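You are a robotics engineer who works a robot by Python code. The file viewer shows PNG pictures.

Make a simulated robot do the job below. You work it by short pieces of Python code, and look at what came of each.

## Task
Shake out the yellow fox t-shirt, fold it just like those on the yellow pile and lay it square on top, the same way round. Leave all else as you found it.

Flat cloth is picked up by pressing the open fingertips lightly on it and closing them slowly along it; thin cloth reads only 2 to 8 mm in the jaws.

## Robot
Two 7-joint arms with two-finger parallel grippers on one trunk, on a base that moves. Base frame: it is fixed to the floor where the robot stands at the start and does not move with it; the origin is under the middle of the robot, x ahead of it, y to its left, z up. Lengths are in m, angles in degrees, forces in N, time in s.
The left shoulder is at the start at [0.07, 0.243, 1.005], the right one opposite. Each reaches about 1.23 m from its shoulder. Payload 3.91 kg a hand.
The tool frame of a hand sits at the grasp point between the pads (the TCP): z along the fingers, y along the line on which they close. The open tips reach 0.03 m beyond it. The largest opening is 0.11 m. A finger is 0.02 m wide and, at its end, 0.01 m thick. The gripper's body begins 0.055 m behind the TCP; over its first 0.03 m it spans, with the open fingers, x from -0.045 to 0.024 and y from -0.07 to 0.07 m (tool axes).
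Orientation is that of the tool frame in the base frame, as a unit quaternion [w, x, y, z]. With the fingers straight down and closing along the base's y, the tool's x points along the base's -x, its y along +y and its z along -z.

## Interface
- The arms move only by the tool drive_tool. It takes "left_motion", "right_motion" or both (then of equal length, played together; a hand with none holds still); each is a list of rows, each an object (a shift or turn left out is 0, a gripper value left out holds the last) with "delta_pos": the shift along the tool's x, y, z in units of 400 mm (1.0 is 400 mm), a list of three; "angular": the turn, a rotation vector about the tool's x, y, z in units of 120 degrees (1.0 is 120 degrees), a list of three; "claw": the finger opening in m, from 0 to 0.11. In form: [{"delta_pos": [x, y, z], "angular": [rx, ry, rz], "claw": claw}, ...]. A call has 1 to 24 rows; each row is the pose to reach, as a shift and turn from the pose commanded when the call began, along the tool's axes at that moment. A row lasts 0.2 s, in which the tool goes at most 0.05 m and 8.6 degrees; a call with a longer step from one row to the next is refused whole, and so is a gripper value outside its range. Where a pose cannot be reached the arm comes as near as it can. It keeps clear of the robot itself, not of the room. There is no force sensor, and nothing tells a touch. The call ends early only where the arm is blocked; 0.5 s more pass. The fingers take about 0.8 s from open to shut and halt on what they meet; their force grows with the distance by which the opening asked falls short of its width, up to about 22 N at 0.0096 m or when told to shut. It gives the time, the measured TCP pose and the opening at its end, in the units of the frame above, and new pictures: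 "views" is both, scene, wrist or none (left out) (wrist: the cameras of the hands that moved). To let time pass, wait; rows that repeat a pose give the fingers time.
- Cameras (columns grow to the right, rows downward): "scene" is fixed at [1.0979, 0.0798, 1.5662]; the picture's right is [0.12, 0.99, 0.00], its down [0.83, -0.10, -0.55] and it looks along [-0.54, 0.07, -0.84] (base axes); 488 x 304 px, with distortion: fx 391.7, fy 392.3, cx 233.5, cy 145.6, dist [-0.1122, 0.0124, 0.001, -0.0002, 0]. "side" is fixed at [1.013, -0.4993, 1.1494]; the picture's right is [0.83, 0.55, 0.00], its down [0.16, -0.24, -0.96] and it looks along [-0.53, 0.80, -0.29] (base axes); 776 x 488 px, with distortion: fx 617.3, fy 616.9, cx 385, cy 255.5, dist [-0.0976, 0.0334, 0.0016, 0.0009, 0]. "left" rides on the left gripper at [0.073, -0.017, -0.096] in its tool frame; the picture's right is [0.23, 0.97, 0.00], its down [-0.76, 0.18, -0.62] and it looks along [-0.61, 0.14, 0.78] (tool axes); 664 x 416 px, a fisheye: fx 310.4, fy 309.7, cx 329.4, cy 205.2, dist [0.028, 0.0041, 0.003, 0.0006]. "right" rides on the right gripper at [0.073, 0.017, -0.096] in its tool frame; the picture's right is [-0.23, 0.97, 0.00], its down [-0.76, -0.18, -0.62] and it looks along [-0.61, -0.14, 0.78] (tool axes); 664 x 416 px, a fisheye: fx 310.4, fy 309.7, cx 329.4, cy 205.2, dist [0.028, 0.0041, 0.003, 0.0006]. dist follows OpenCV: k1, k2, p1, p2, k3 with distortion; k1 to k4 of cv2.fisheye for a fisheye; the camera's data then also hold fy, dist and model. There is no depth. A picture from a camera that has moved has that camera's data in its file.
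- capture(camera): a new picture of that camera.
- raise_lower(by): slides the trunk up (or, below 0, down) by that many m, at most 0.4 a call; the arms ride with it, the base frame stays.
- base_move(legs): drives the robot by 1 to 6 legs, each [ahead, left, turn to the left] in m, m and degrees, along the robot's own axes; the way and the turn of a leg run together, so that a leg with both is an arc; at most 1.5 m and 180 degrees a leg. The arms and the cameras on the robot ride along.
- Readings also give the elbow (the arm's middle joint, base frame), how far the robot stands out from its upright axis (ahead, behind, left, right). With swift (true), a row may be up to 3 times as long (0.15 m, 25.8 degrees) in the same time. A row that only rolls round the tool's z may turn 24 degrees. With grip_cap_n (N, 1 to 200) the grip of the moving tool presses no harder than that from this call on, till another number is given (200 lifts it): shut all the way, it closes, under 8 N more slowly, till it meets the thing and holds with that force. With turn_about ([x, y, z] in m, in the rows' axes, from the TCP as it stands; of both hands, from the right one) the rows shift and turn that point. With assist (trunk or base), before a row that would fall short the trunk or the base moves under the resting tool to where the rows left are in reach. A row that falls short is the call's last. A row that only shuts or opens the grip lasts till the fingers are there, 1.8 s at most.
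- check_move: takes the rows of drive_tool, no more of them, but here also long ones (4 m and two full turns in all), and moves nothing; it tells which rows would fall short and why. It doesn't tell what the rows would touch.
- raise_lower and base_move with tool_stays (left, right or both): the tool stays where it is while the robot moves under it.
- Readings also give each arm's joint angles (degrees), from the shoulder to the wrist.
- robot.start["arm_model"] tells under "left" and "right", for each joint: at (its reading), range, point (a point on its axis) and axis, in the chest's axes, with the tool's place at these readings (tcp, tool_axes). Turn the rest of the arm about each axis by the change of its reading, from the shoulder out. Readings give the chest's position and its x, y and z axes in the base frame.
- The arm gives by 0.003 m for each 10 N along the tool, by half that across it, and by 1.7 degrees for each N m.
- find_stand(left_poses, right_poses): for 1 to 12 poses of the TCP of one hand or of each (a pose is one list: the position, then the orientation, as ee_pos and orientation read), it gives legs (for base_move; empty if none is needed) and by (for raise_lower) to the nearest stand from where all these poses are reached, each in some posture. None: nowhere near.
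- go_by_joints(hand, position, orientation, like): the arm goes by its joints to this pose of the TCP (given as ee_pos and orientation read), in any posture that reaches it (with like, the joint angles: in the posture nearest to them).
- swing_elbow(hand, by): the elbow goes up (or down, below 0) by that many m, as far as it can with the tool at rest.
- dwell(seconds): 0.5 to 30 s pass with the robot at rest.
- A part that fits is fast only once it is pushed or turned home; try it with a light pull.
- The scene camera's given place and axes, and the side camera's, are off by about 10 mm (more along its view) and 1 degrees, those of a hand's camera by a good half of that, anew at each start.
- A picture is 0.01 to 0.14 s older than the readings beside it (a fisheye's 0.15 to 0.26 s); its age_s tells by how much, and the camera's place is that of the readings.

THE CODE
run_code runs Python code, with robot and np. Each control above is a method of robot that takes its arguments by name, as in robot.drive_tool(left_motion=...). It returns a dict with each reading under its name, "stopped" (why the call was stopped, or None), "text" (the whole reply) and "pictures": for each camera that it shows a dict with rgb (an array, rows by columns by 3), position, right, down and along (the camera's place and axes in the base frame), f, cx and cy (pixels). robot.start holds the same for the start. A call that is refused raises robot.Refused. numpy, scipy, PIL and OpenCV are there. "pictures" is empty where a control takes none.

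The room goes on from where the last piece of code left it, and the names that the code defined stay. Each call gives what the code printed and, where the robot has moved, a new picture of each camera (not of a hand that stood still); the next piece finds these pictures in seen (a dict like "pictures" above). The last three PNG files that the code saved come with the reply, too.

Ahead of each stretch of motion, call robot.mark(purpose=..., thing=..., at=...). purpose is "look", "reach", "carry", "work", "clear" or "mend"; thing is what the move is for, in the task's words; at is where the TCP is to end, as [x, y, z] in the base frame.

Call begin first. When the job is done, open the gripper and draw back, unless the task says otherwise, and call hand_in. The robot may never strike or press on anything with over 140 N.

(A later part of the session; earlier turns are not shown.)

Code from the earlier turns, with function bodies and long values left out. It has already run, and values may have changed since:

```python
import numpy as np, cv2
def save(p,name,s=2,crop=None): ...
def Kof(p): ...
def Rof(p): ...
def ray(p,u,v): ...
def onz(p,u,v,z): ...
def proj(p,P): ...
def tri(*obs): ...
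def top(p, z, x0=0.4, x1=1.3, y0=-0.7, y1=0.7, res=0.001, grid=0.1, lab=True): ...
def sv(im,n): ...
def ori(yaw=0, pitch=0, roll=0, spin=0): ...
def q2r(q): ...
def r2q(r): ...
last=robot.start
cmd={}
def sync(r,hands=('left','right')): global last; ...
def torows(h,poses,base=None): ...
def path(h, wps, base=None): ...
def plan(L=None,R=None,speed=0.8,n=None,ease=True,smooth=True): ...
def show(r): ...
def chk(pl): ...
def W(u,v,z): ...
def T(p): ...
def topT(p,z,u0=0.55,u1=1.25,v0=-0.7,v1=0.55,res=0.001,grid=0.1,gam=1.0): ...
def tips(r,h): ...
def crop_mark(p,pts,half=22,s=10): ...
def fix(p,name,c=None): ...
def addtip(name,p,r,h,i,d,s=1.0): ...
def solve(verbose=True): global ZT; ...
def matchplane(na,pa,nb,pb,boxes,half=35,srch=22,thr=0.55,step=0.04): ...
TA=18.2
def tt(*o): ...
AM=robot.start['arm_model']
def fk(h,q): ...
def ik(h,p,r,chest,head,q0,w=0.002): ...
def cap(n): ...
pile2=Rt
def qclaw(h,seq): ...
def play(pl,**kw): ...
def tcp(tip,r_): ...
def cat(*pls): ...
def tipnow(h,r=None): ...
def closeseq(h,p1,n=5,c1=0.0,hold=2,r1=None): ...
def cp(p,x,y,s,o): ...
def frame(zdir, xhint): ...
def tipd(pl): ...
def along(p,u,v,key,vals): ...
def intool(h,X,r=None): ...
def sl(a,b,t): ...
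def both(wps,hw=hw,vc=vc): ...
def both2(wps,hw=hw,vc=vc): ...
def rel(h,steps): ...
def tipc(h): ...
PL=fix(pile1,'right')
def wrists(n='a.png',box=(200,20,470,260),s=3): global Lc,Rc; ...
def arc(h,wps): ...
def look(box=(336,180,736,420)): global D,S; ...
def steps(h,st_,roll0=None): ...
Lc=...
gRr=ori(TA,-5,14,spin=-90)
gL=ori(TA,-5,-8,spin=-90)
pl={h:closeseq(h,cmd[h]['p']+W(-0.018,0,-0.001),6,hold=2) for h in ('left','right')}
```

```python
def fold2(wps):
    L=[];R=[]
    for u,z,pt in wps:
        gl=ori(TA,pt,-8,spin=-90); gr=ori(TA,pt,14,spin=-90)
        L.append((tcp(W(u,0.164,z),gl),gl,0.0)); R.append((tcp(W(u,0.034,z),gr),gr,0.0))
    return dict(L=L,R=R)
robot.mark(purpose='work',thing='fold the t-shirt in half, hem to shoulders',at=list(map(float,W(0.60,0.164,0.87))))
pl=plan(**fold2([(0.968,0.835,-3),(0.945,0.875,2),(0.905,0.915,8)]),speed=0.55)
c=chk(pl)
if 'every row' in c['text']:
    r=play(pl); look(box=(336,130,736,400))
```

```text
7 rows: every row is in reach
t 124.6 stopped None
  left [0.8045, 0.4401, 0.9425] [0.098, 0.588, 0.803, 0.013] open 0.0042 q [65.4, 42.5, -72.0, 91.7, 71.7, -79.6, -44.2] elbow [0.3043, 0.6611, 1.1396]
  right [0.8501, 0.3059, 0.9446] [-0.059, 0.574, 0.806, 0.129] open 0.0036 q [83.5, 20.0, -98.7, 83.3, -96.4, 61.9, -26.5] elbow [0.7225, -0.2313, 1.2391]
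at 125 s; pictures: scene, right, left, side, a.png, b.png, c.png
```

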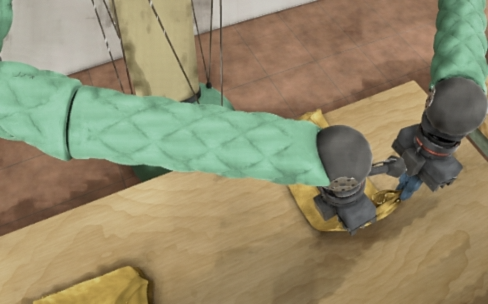

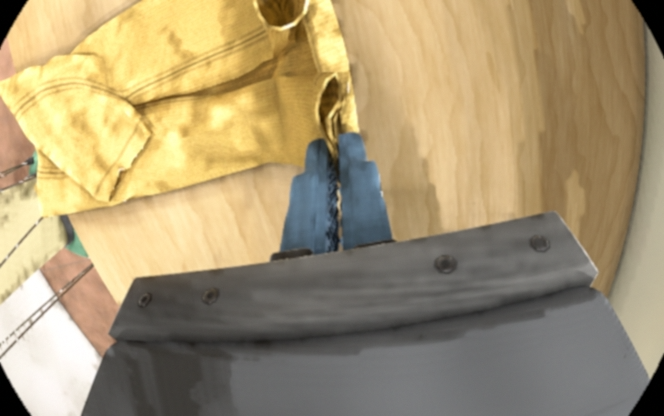

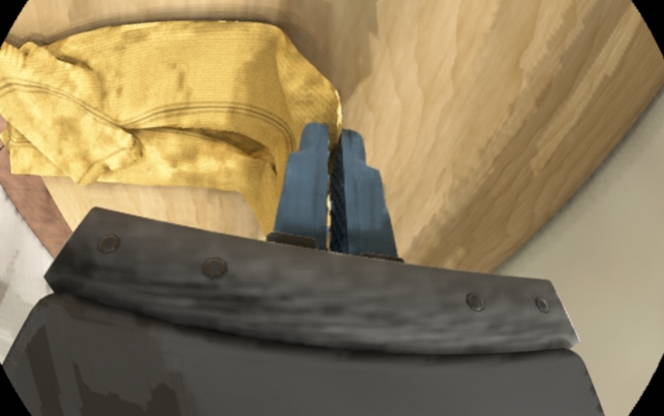

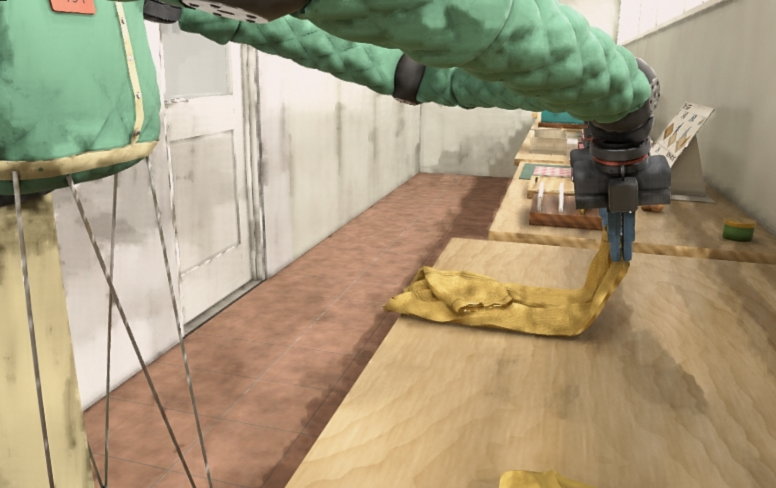

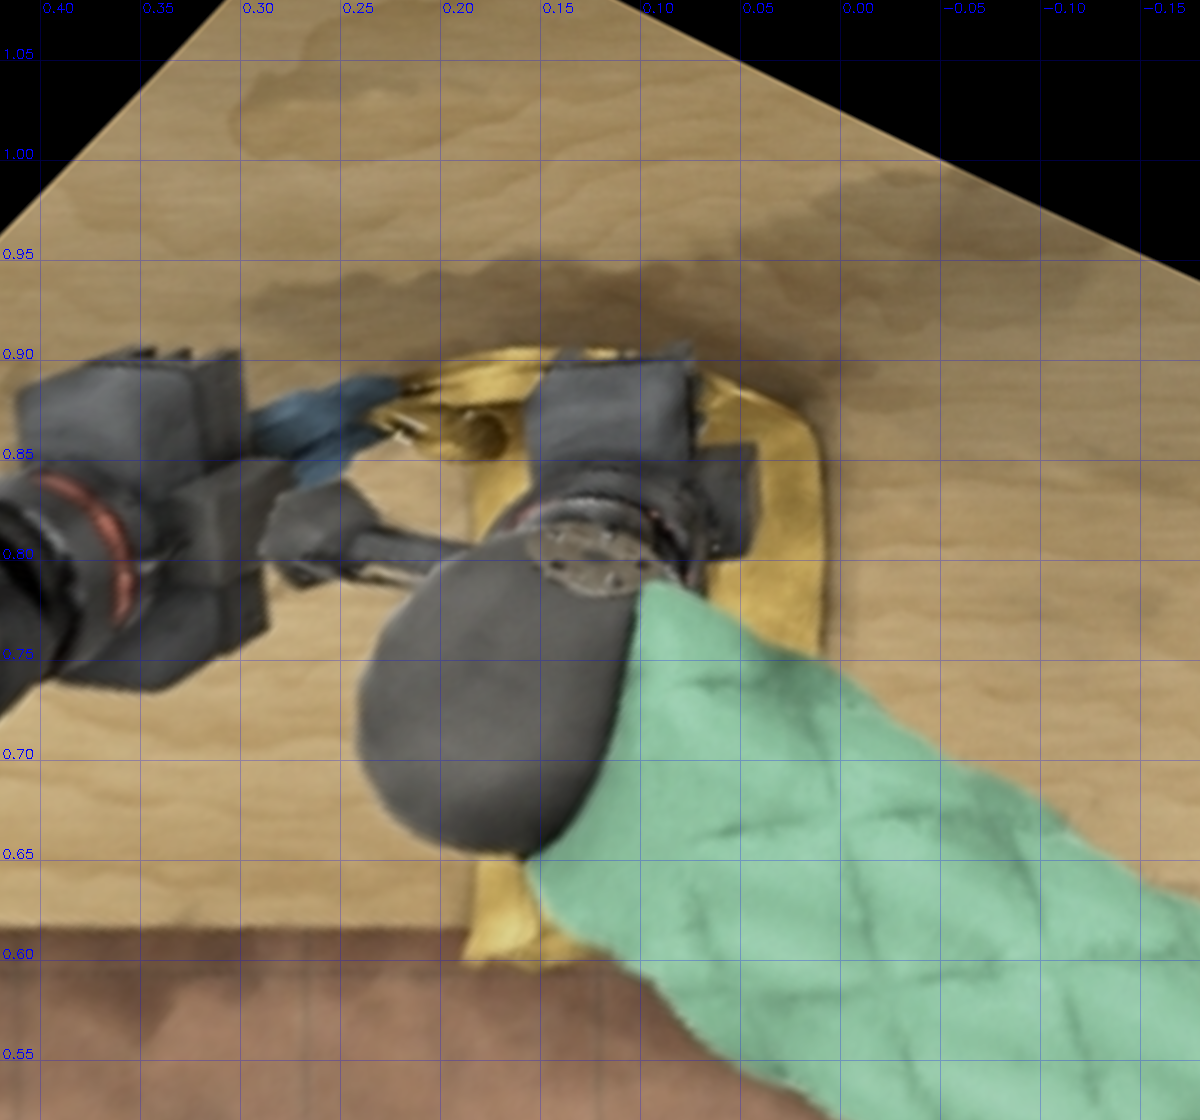

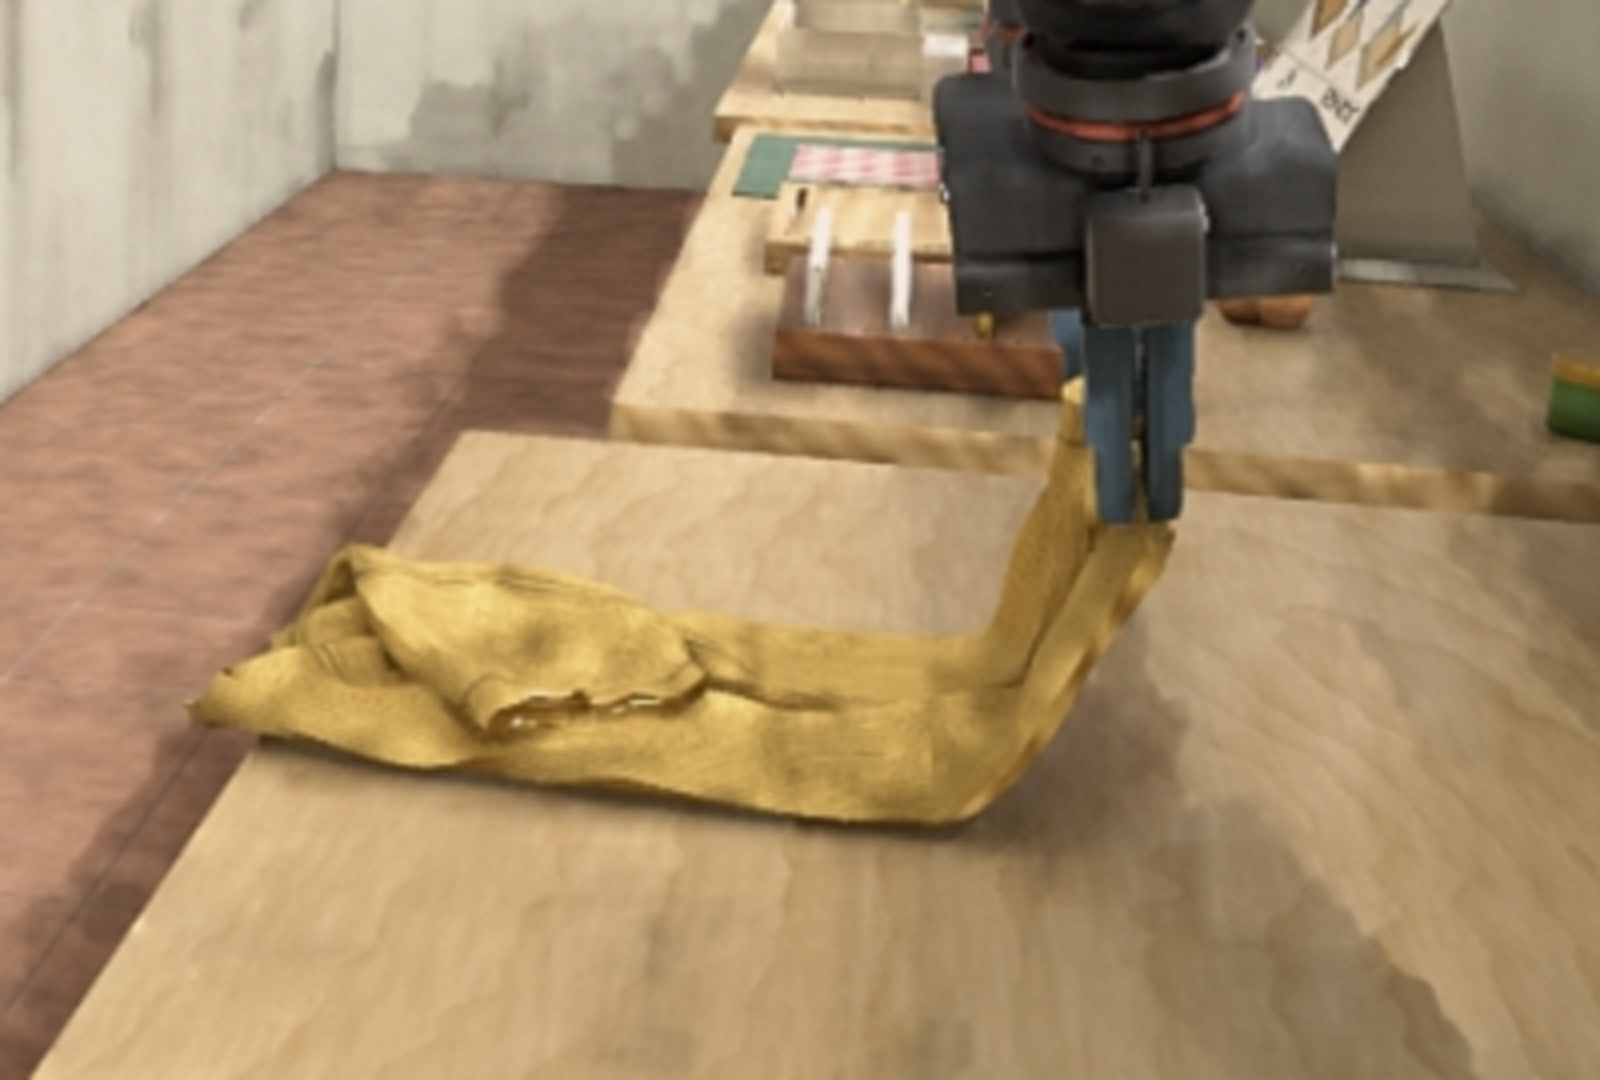

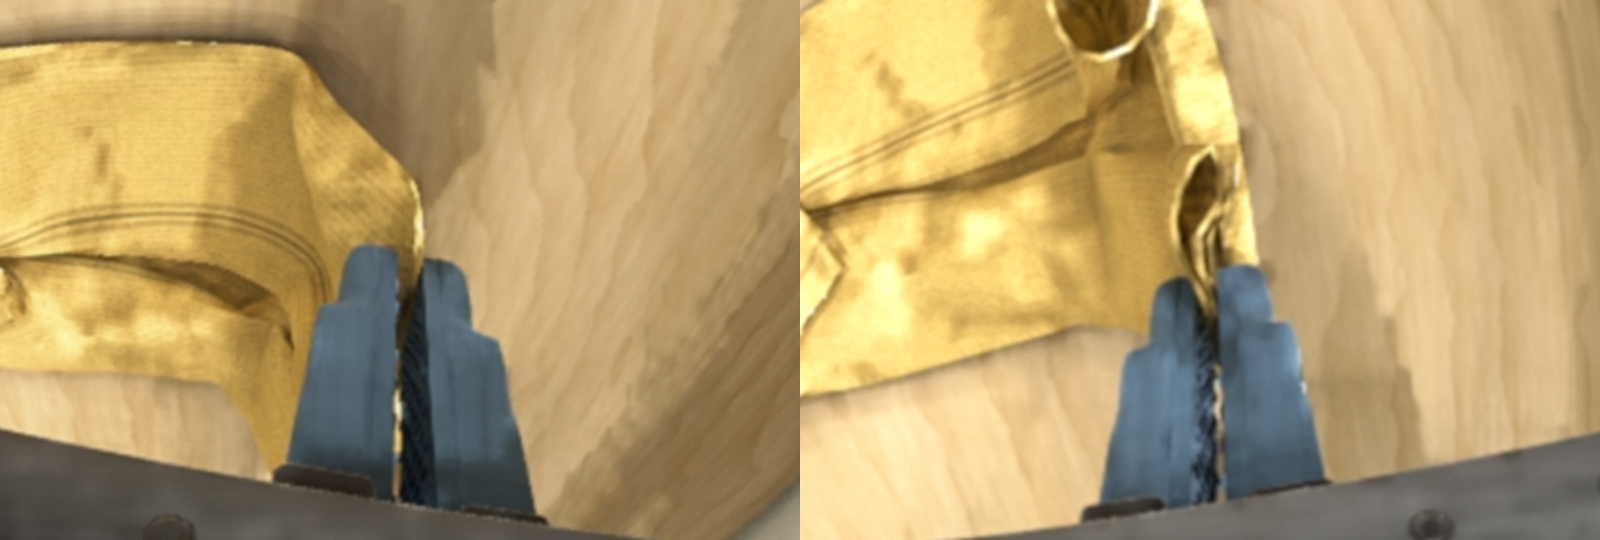

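```python
Rc=cap('right');S=cap('scene');D=cap('side')
save(Rc,'a.png',6,(220,0,420,170)); save(S,'b.png',9,(300,150,430,250)); save(D,'c.png',8,(540,210,670,350))
```

```text
at 125 s; pictures: a.png, b.png, c.png
```

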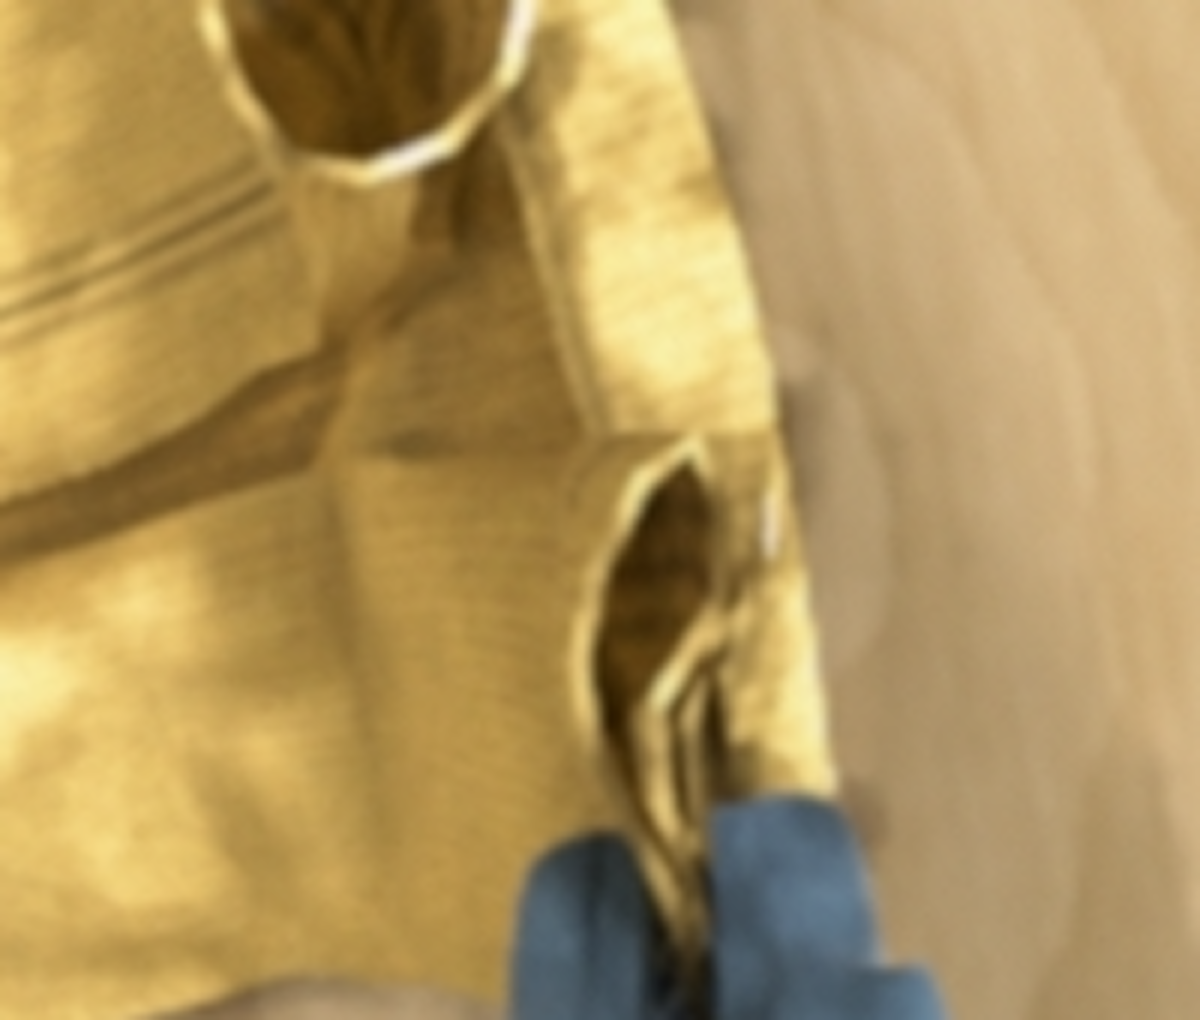

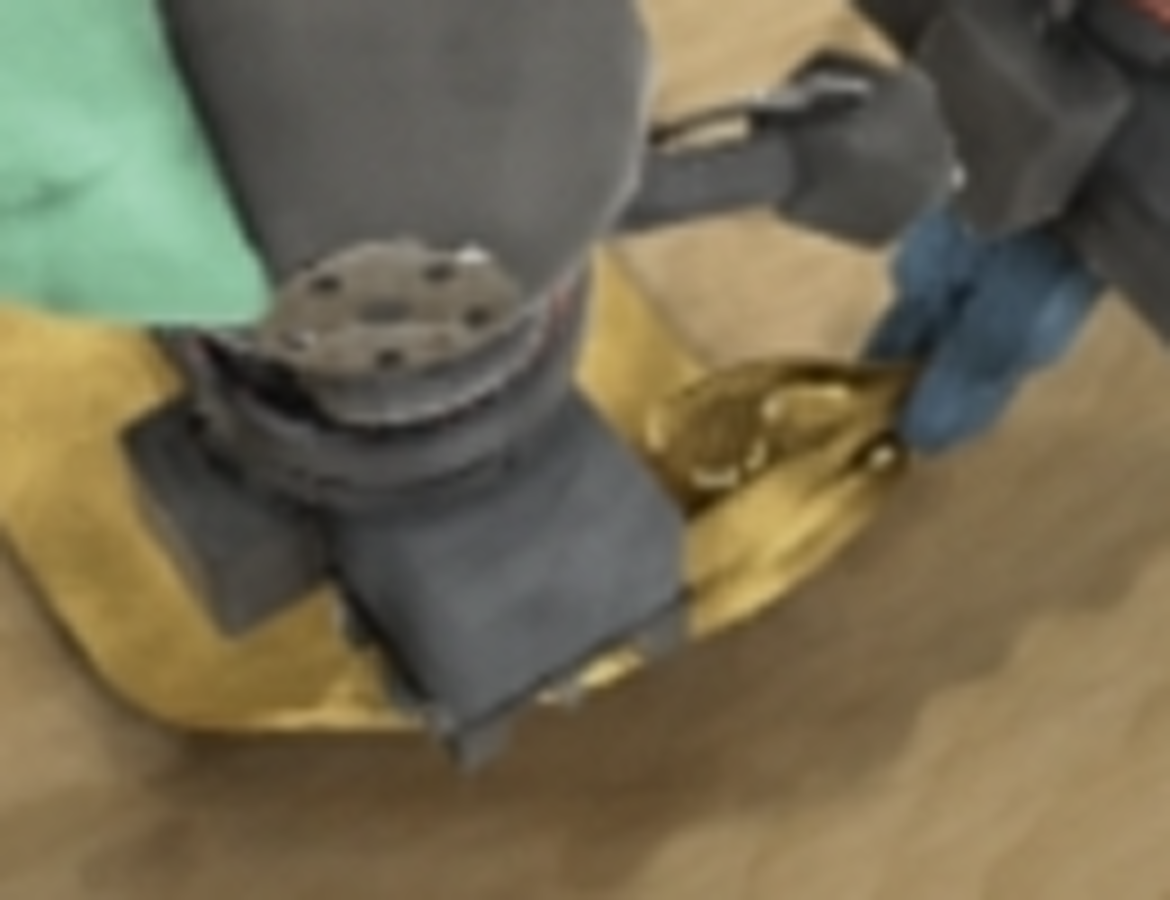

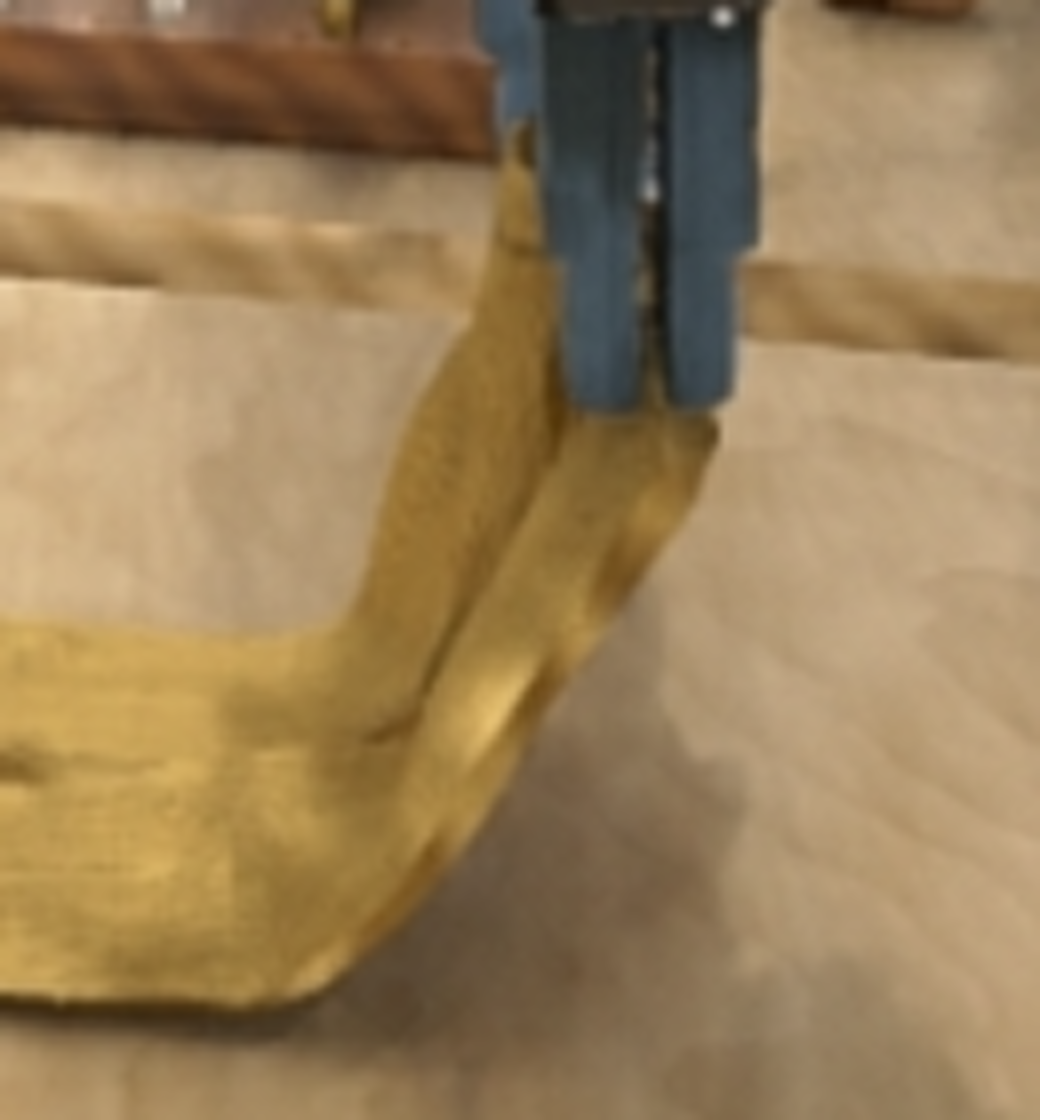

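```python
pl=plan(**fold2([(0.85,0.945,15),(0.78,0.955,24),(0.71,0.935,33),(0.66,0.895,39),(0.638,0.862,42)]),speed=0.55)
c=chk(pl)
print(AM['right']['range'],AM['left']['range'])
if 'every row' in c['text']:
    r=play(pl); look(box=(336,130,736,400))
```

```text
13 rows: every row is in reach
[[-66.0, 170.0], [-23.0, 147.0], [-147.0, 147.0], [2.0, 144.0], [-164.0, 164.0], [-115.0, 115.0], [-172.0, 172.0]] [[-66.0, 170.0], [-23.0, 147.0], [-147.0, 147.0], [2.0, 144.0], [-164.0, 164.0], [-115.0, 115.0], [-172.0, 172.0]]
t 127.8 stopped None
  left [0.5356, 0.3547, 0.8835] [0.263, 0.567, 0.739, 0.25] open 0.0042 q [42.9, 62.5, -77.2, 134.6, 14.0, -65.4, -10.2] elbow [0.085, 0.7144, 1.101]
  right [0.5812, 0.2205, 0.8837] [0.116, 0.507, 0.777, 0.356] open 0.0036 q [75.7, 24.8, -112.0, 124.6, -163.3, 76.3, 21.9] elbow [0.7093, -0.2858, 1.1678]
at 128 s; pictures: scene, right, left, side, a.png, b.png, c.png
```

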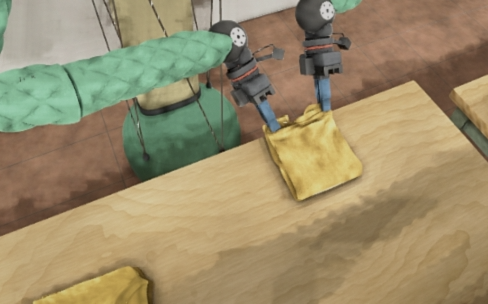

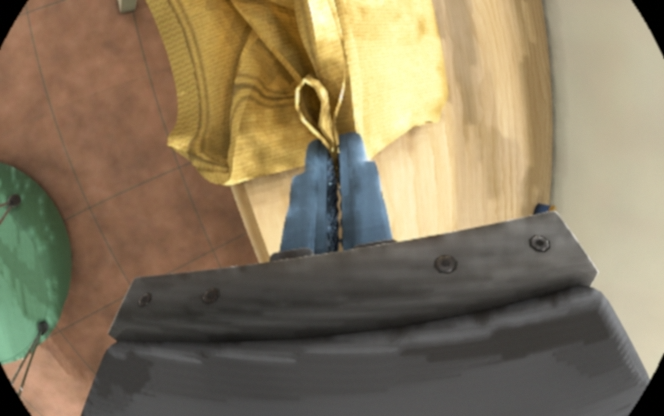

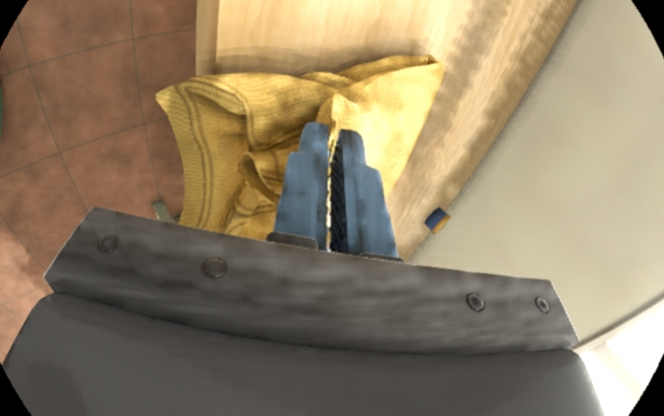

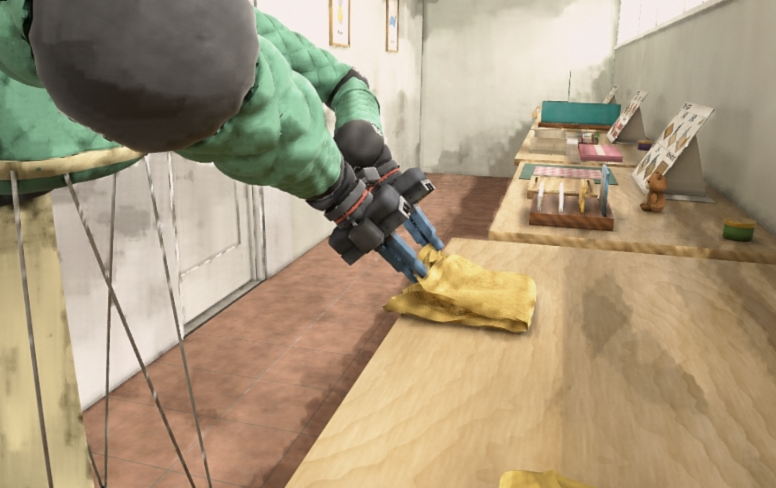

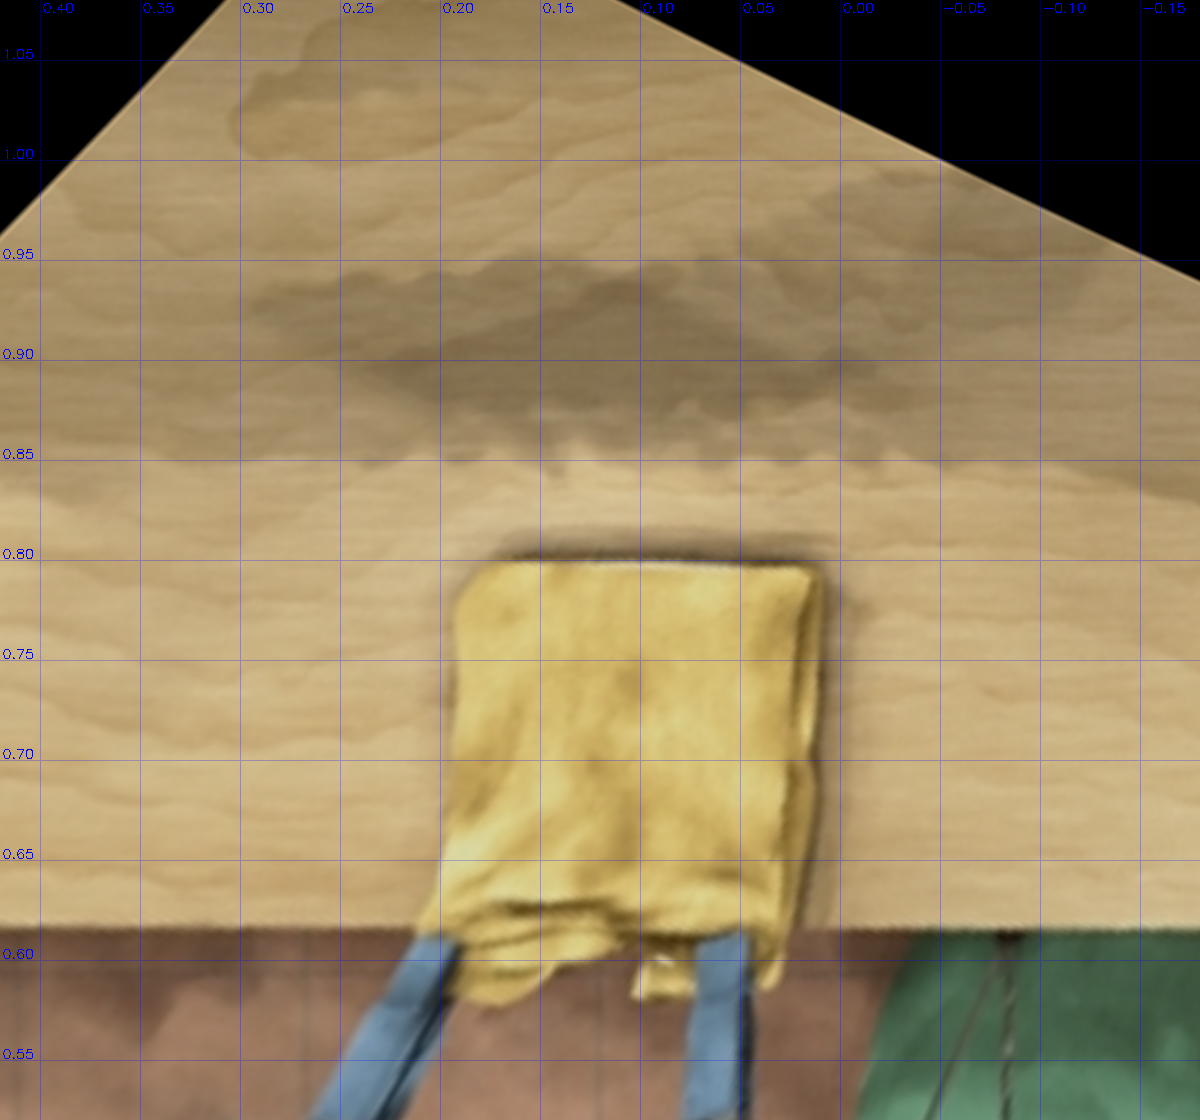

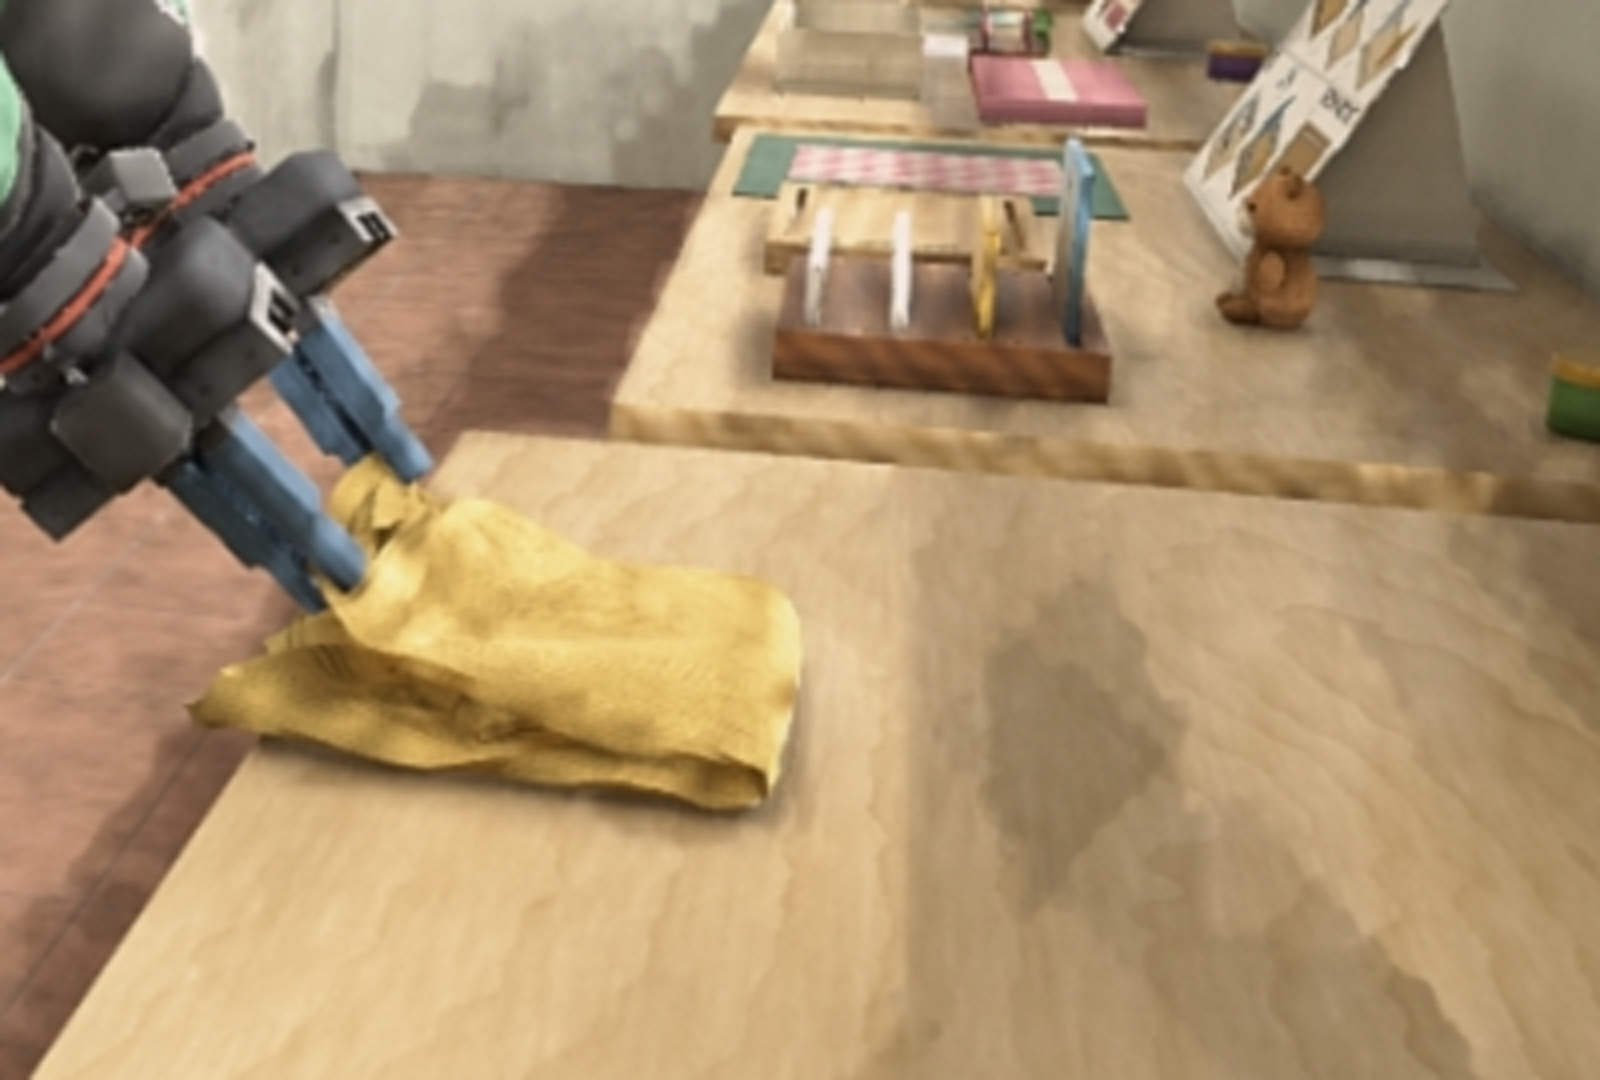

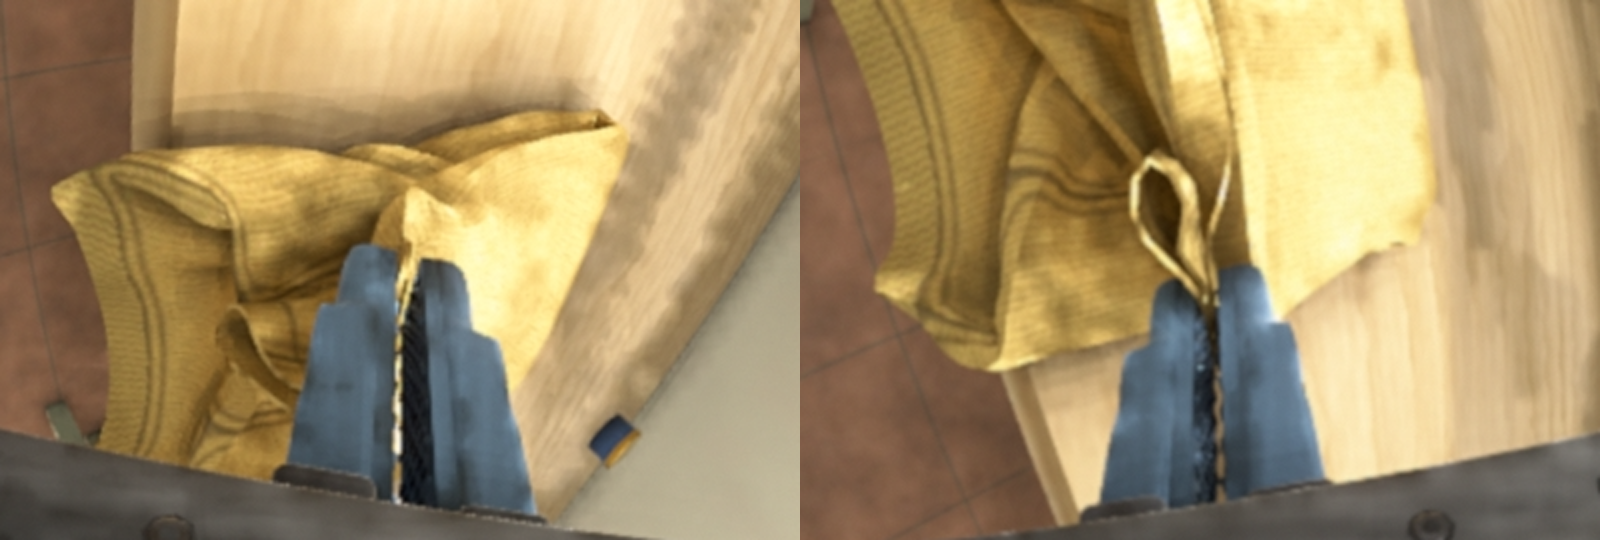

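```python
print(last['text'])
save(Lc,'a.png',4,(130,30,470,250)); save(Rc,'b.png',4,(130,0,470,220)); save(D,'c.png',8,(375,230,545,345))
```

```text
time: 127.8
left_ee_pos: [0.5356, 0.3547, 0.8835]
left_orientation: [0.263, 0.567, 0.739, 0.25]
left_opening: 0.0042
left_joint angles: [42.9, 62.5, -77.2, 134.6, 14.0, -65.4, -10.2]
left_elbow: [0.085, 0.7144, 1.101]
right_ee_pos: [0.5812, 0.2205, 0.8837]
right_orientation: [0.116, 0.507, 0.777, 0.356]
right_opening: 0.0036
right_joint angles: [75.7, 24.8, -112.0, 124.6, -163.3, 76.3, 21.9]
right_elbow: [0.7093, -0.2858, 1.1678]
left joints allow a turn about the tool's z of: [200.0, -270.0]
right joints allow a turn about the tool's z of: [160.0, -240.0]
trunk travel left (down, up): [-0.749, 0.191]
robot x, y, heading: [0.046, -0.0361, 18.0]
stands out: [0.655, 0.27, 0.79, 0.522]
chest position: [0.0553, -0.033, 1.3035]
chest axes: [[0.9513, 0.3081, -0.008], [-0.3081, 0.9513, -0.0023], [0.0069, 0.0046, 1.0]]
at 128 s; pictures: a.png, b.png, c.png
```

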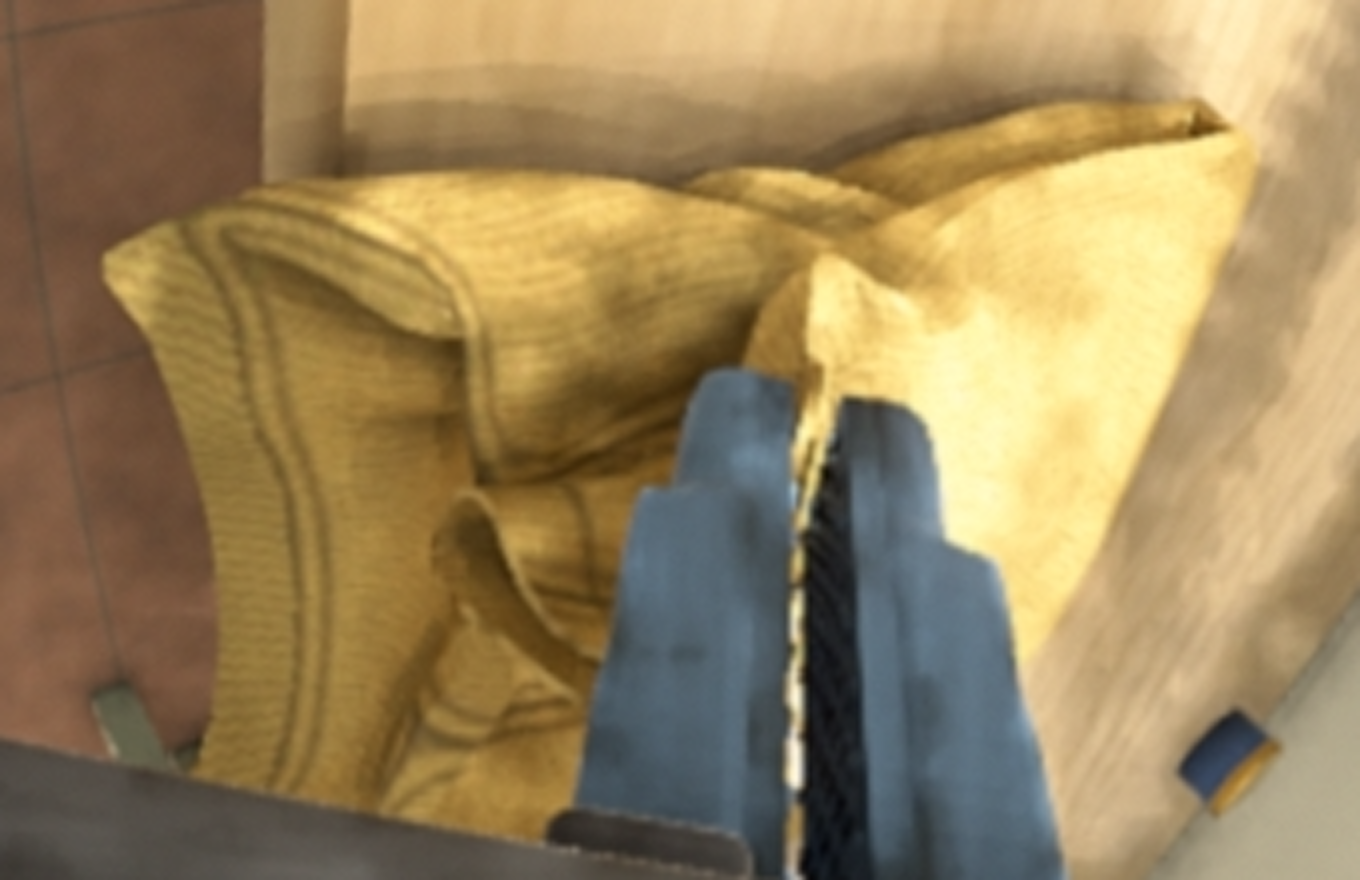

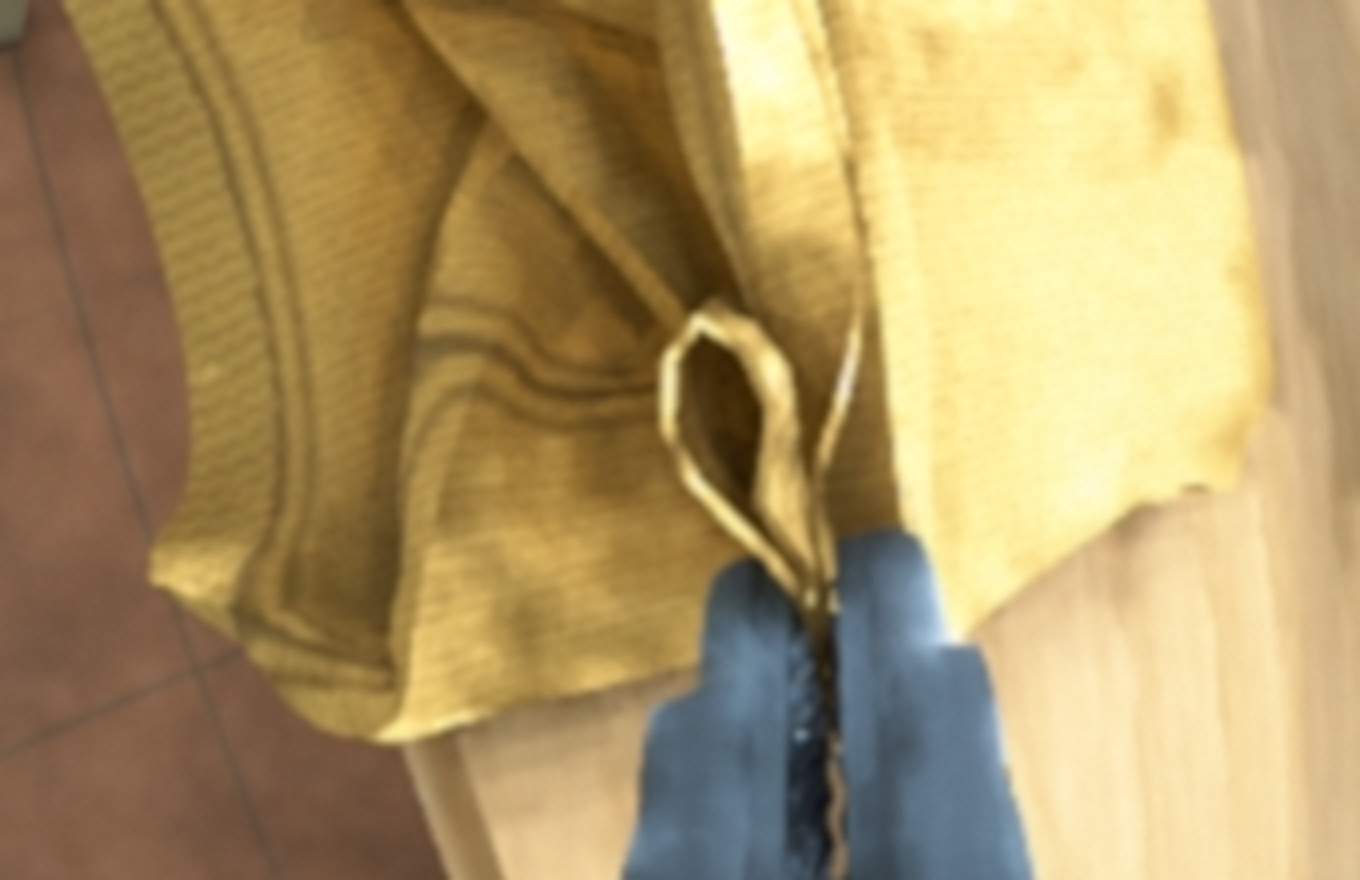

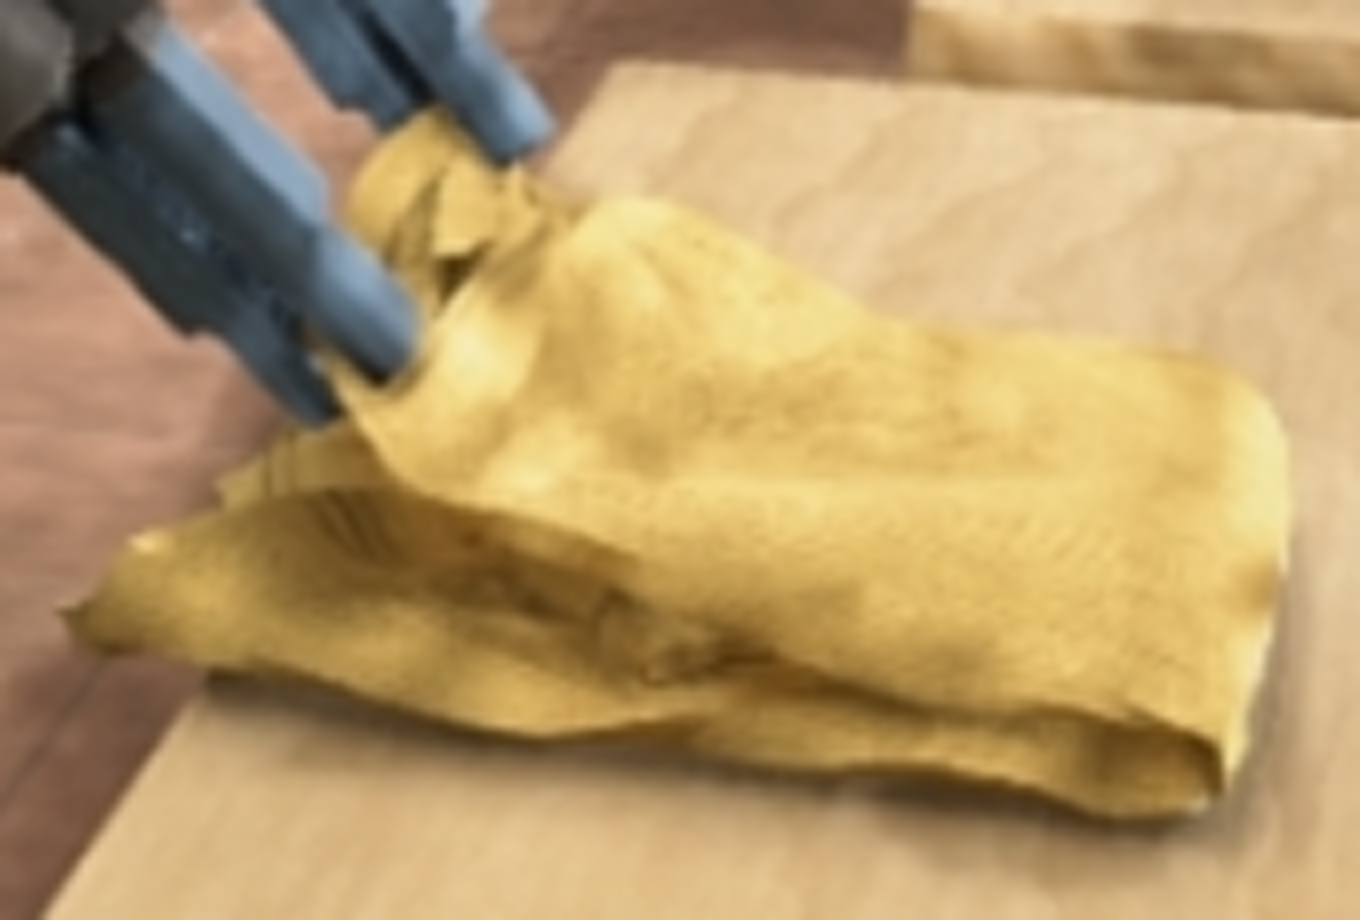

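```python
print('R neck',tt(cp(Rc,150,575,4,(130,0)),cp(D,58,612,8,(375,230))))
print('L neck',tt(cp(Lc,105,262,4,(130,30)),cp(D,215,490,8,(375,230))))
print('R shoulder corner',tt(cp(Rc,390,738,4,(130,0)),cp(D,135,540,8,(375,230))))
for z in (0.785,0.795,0.805): print(z,'Lneck',T(onz(*cp(Lc,105,262,4,(130,30)),z)).round(3),'back neck mid',T(onz(*cp(Lc,215,600,4,(130,30)),z)).round(3),T(onz(*cp(Rc,185,380,4,(130,0)),z)).round(3))
print('table edge',T(onz(*cp(Lc,347,50,4,(130,30)),0.80)).round(3),T(onz(*cp(Rc,480,820,4,(130,0)),0.80)).round(3))
print('fold corner L',T(onz(*cp(Lc,1250,145,4,(130,30)),0.815)).round(3),'R',T(onz(*cp(D,1232,780,8,(375,230)),0.81)).round(3))
q=last['right_joint angles']; a,b,pts,ax=fk('right',q); print(pts.round(3),a, np.linalg.norm(a-pts[5]))
# pile pictures again
ims=[topT(p,0.835,0.74,1.02,-0.60,-0.28,0.0005,0.05) for p in (PL,pile2) if isinstance(p,dict)]
sv(np.hstack(ims),'a.png')
```

```text
R neck (array([0.576, 0.06 , 0.797]), [0.0004, 0.0004])
L neck (array([0.582, 0.163, 0.786]), [0.0002, 0.0002])
R shoulder corner (array([0.596, 0.032, 0.824]), [0.0016, 0.0016])
0.785 Lneck [0.582 0.162 0.785] back neck mid [0.592 0.095 0.785] [0.592 0.085 0.785]
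0.795 Lneck [0.58  0.167 0.795] back neck mid [0.589 0.105 0.795] [0.59  0.085 0.795]
0.805 Lneck [0.578 0.173 0.805] back neck mid [0.587 0.115 0.805] [0.588 0.084 0.805]
table edge [0.61  0.191 0.8  ] [0.61  0.008 0.8  ]
fold corner L [0.807 0.17  0.815] R [0.796 0.013 0.81 ]
[[ 0.061 -0.157  0.001]
 [ 0.061 -0.244  0.001]
 [ 0.204 -0.312 -0.034]
 [ 0.549 -0.439 -0.133]
 [ 0.54  -0.286 -0.19 ]
 [ 0.45   0.03  -0.275]
 [ 0.487  0.044 -0.314]] [ 0.57589713  0.07804927 -0.40953806] 0.19002569745816095
at 128 s; pictures: a.png
```

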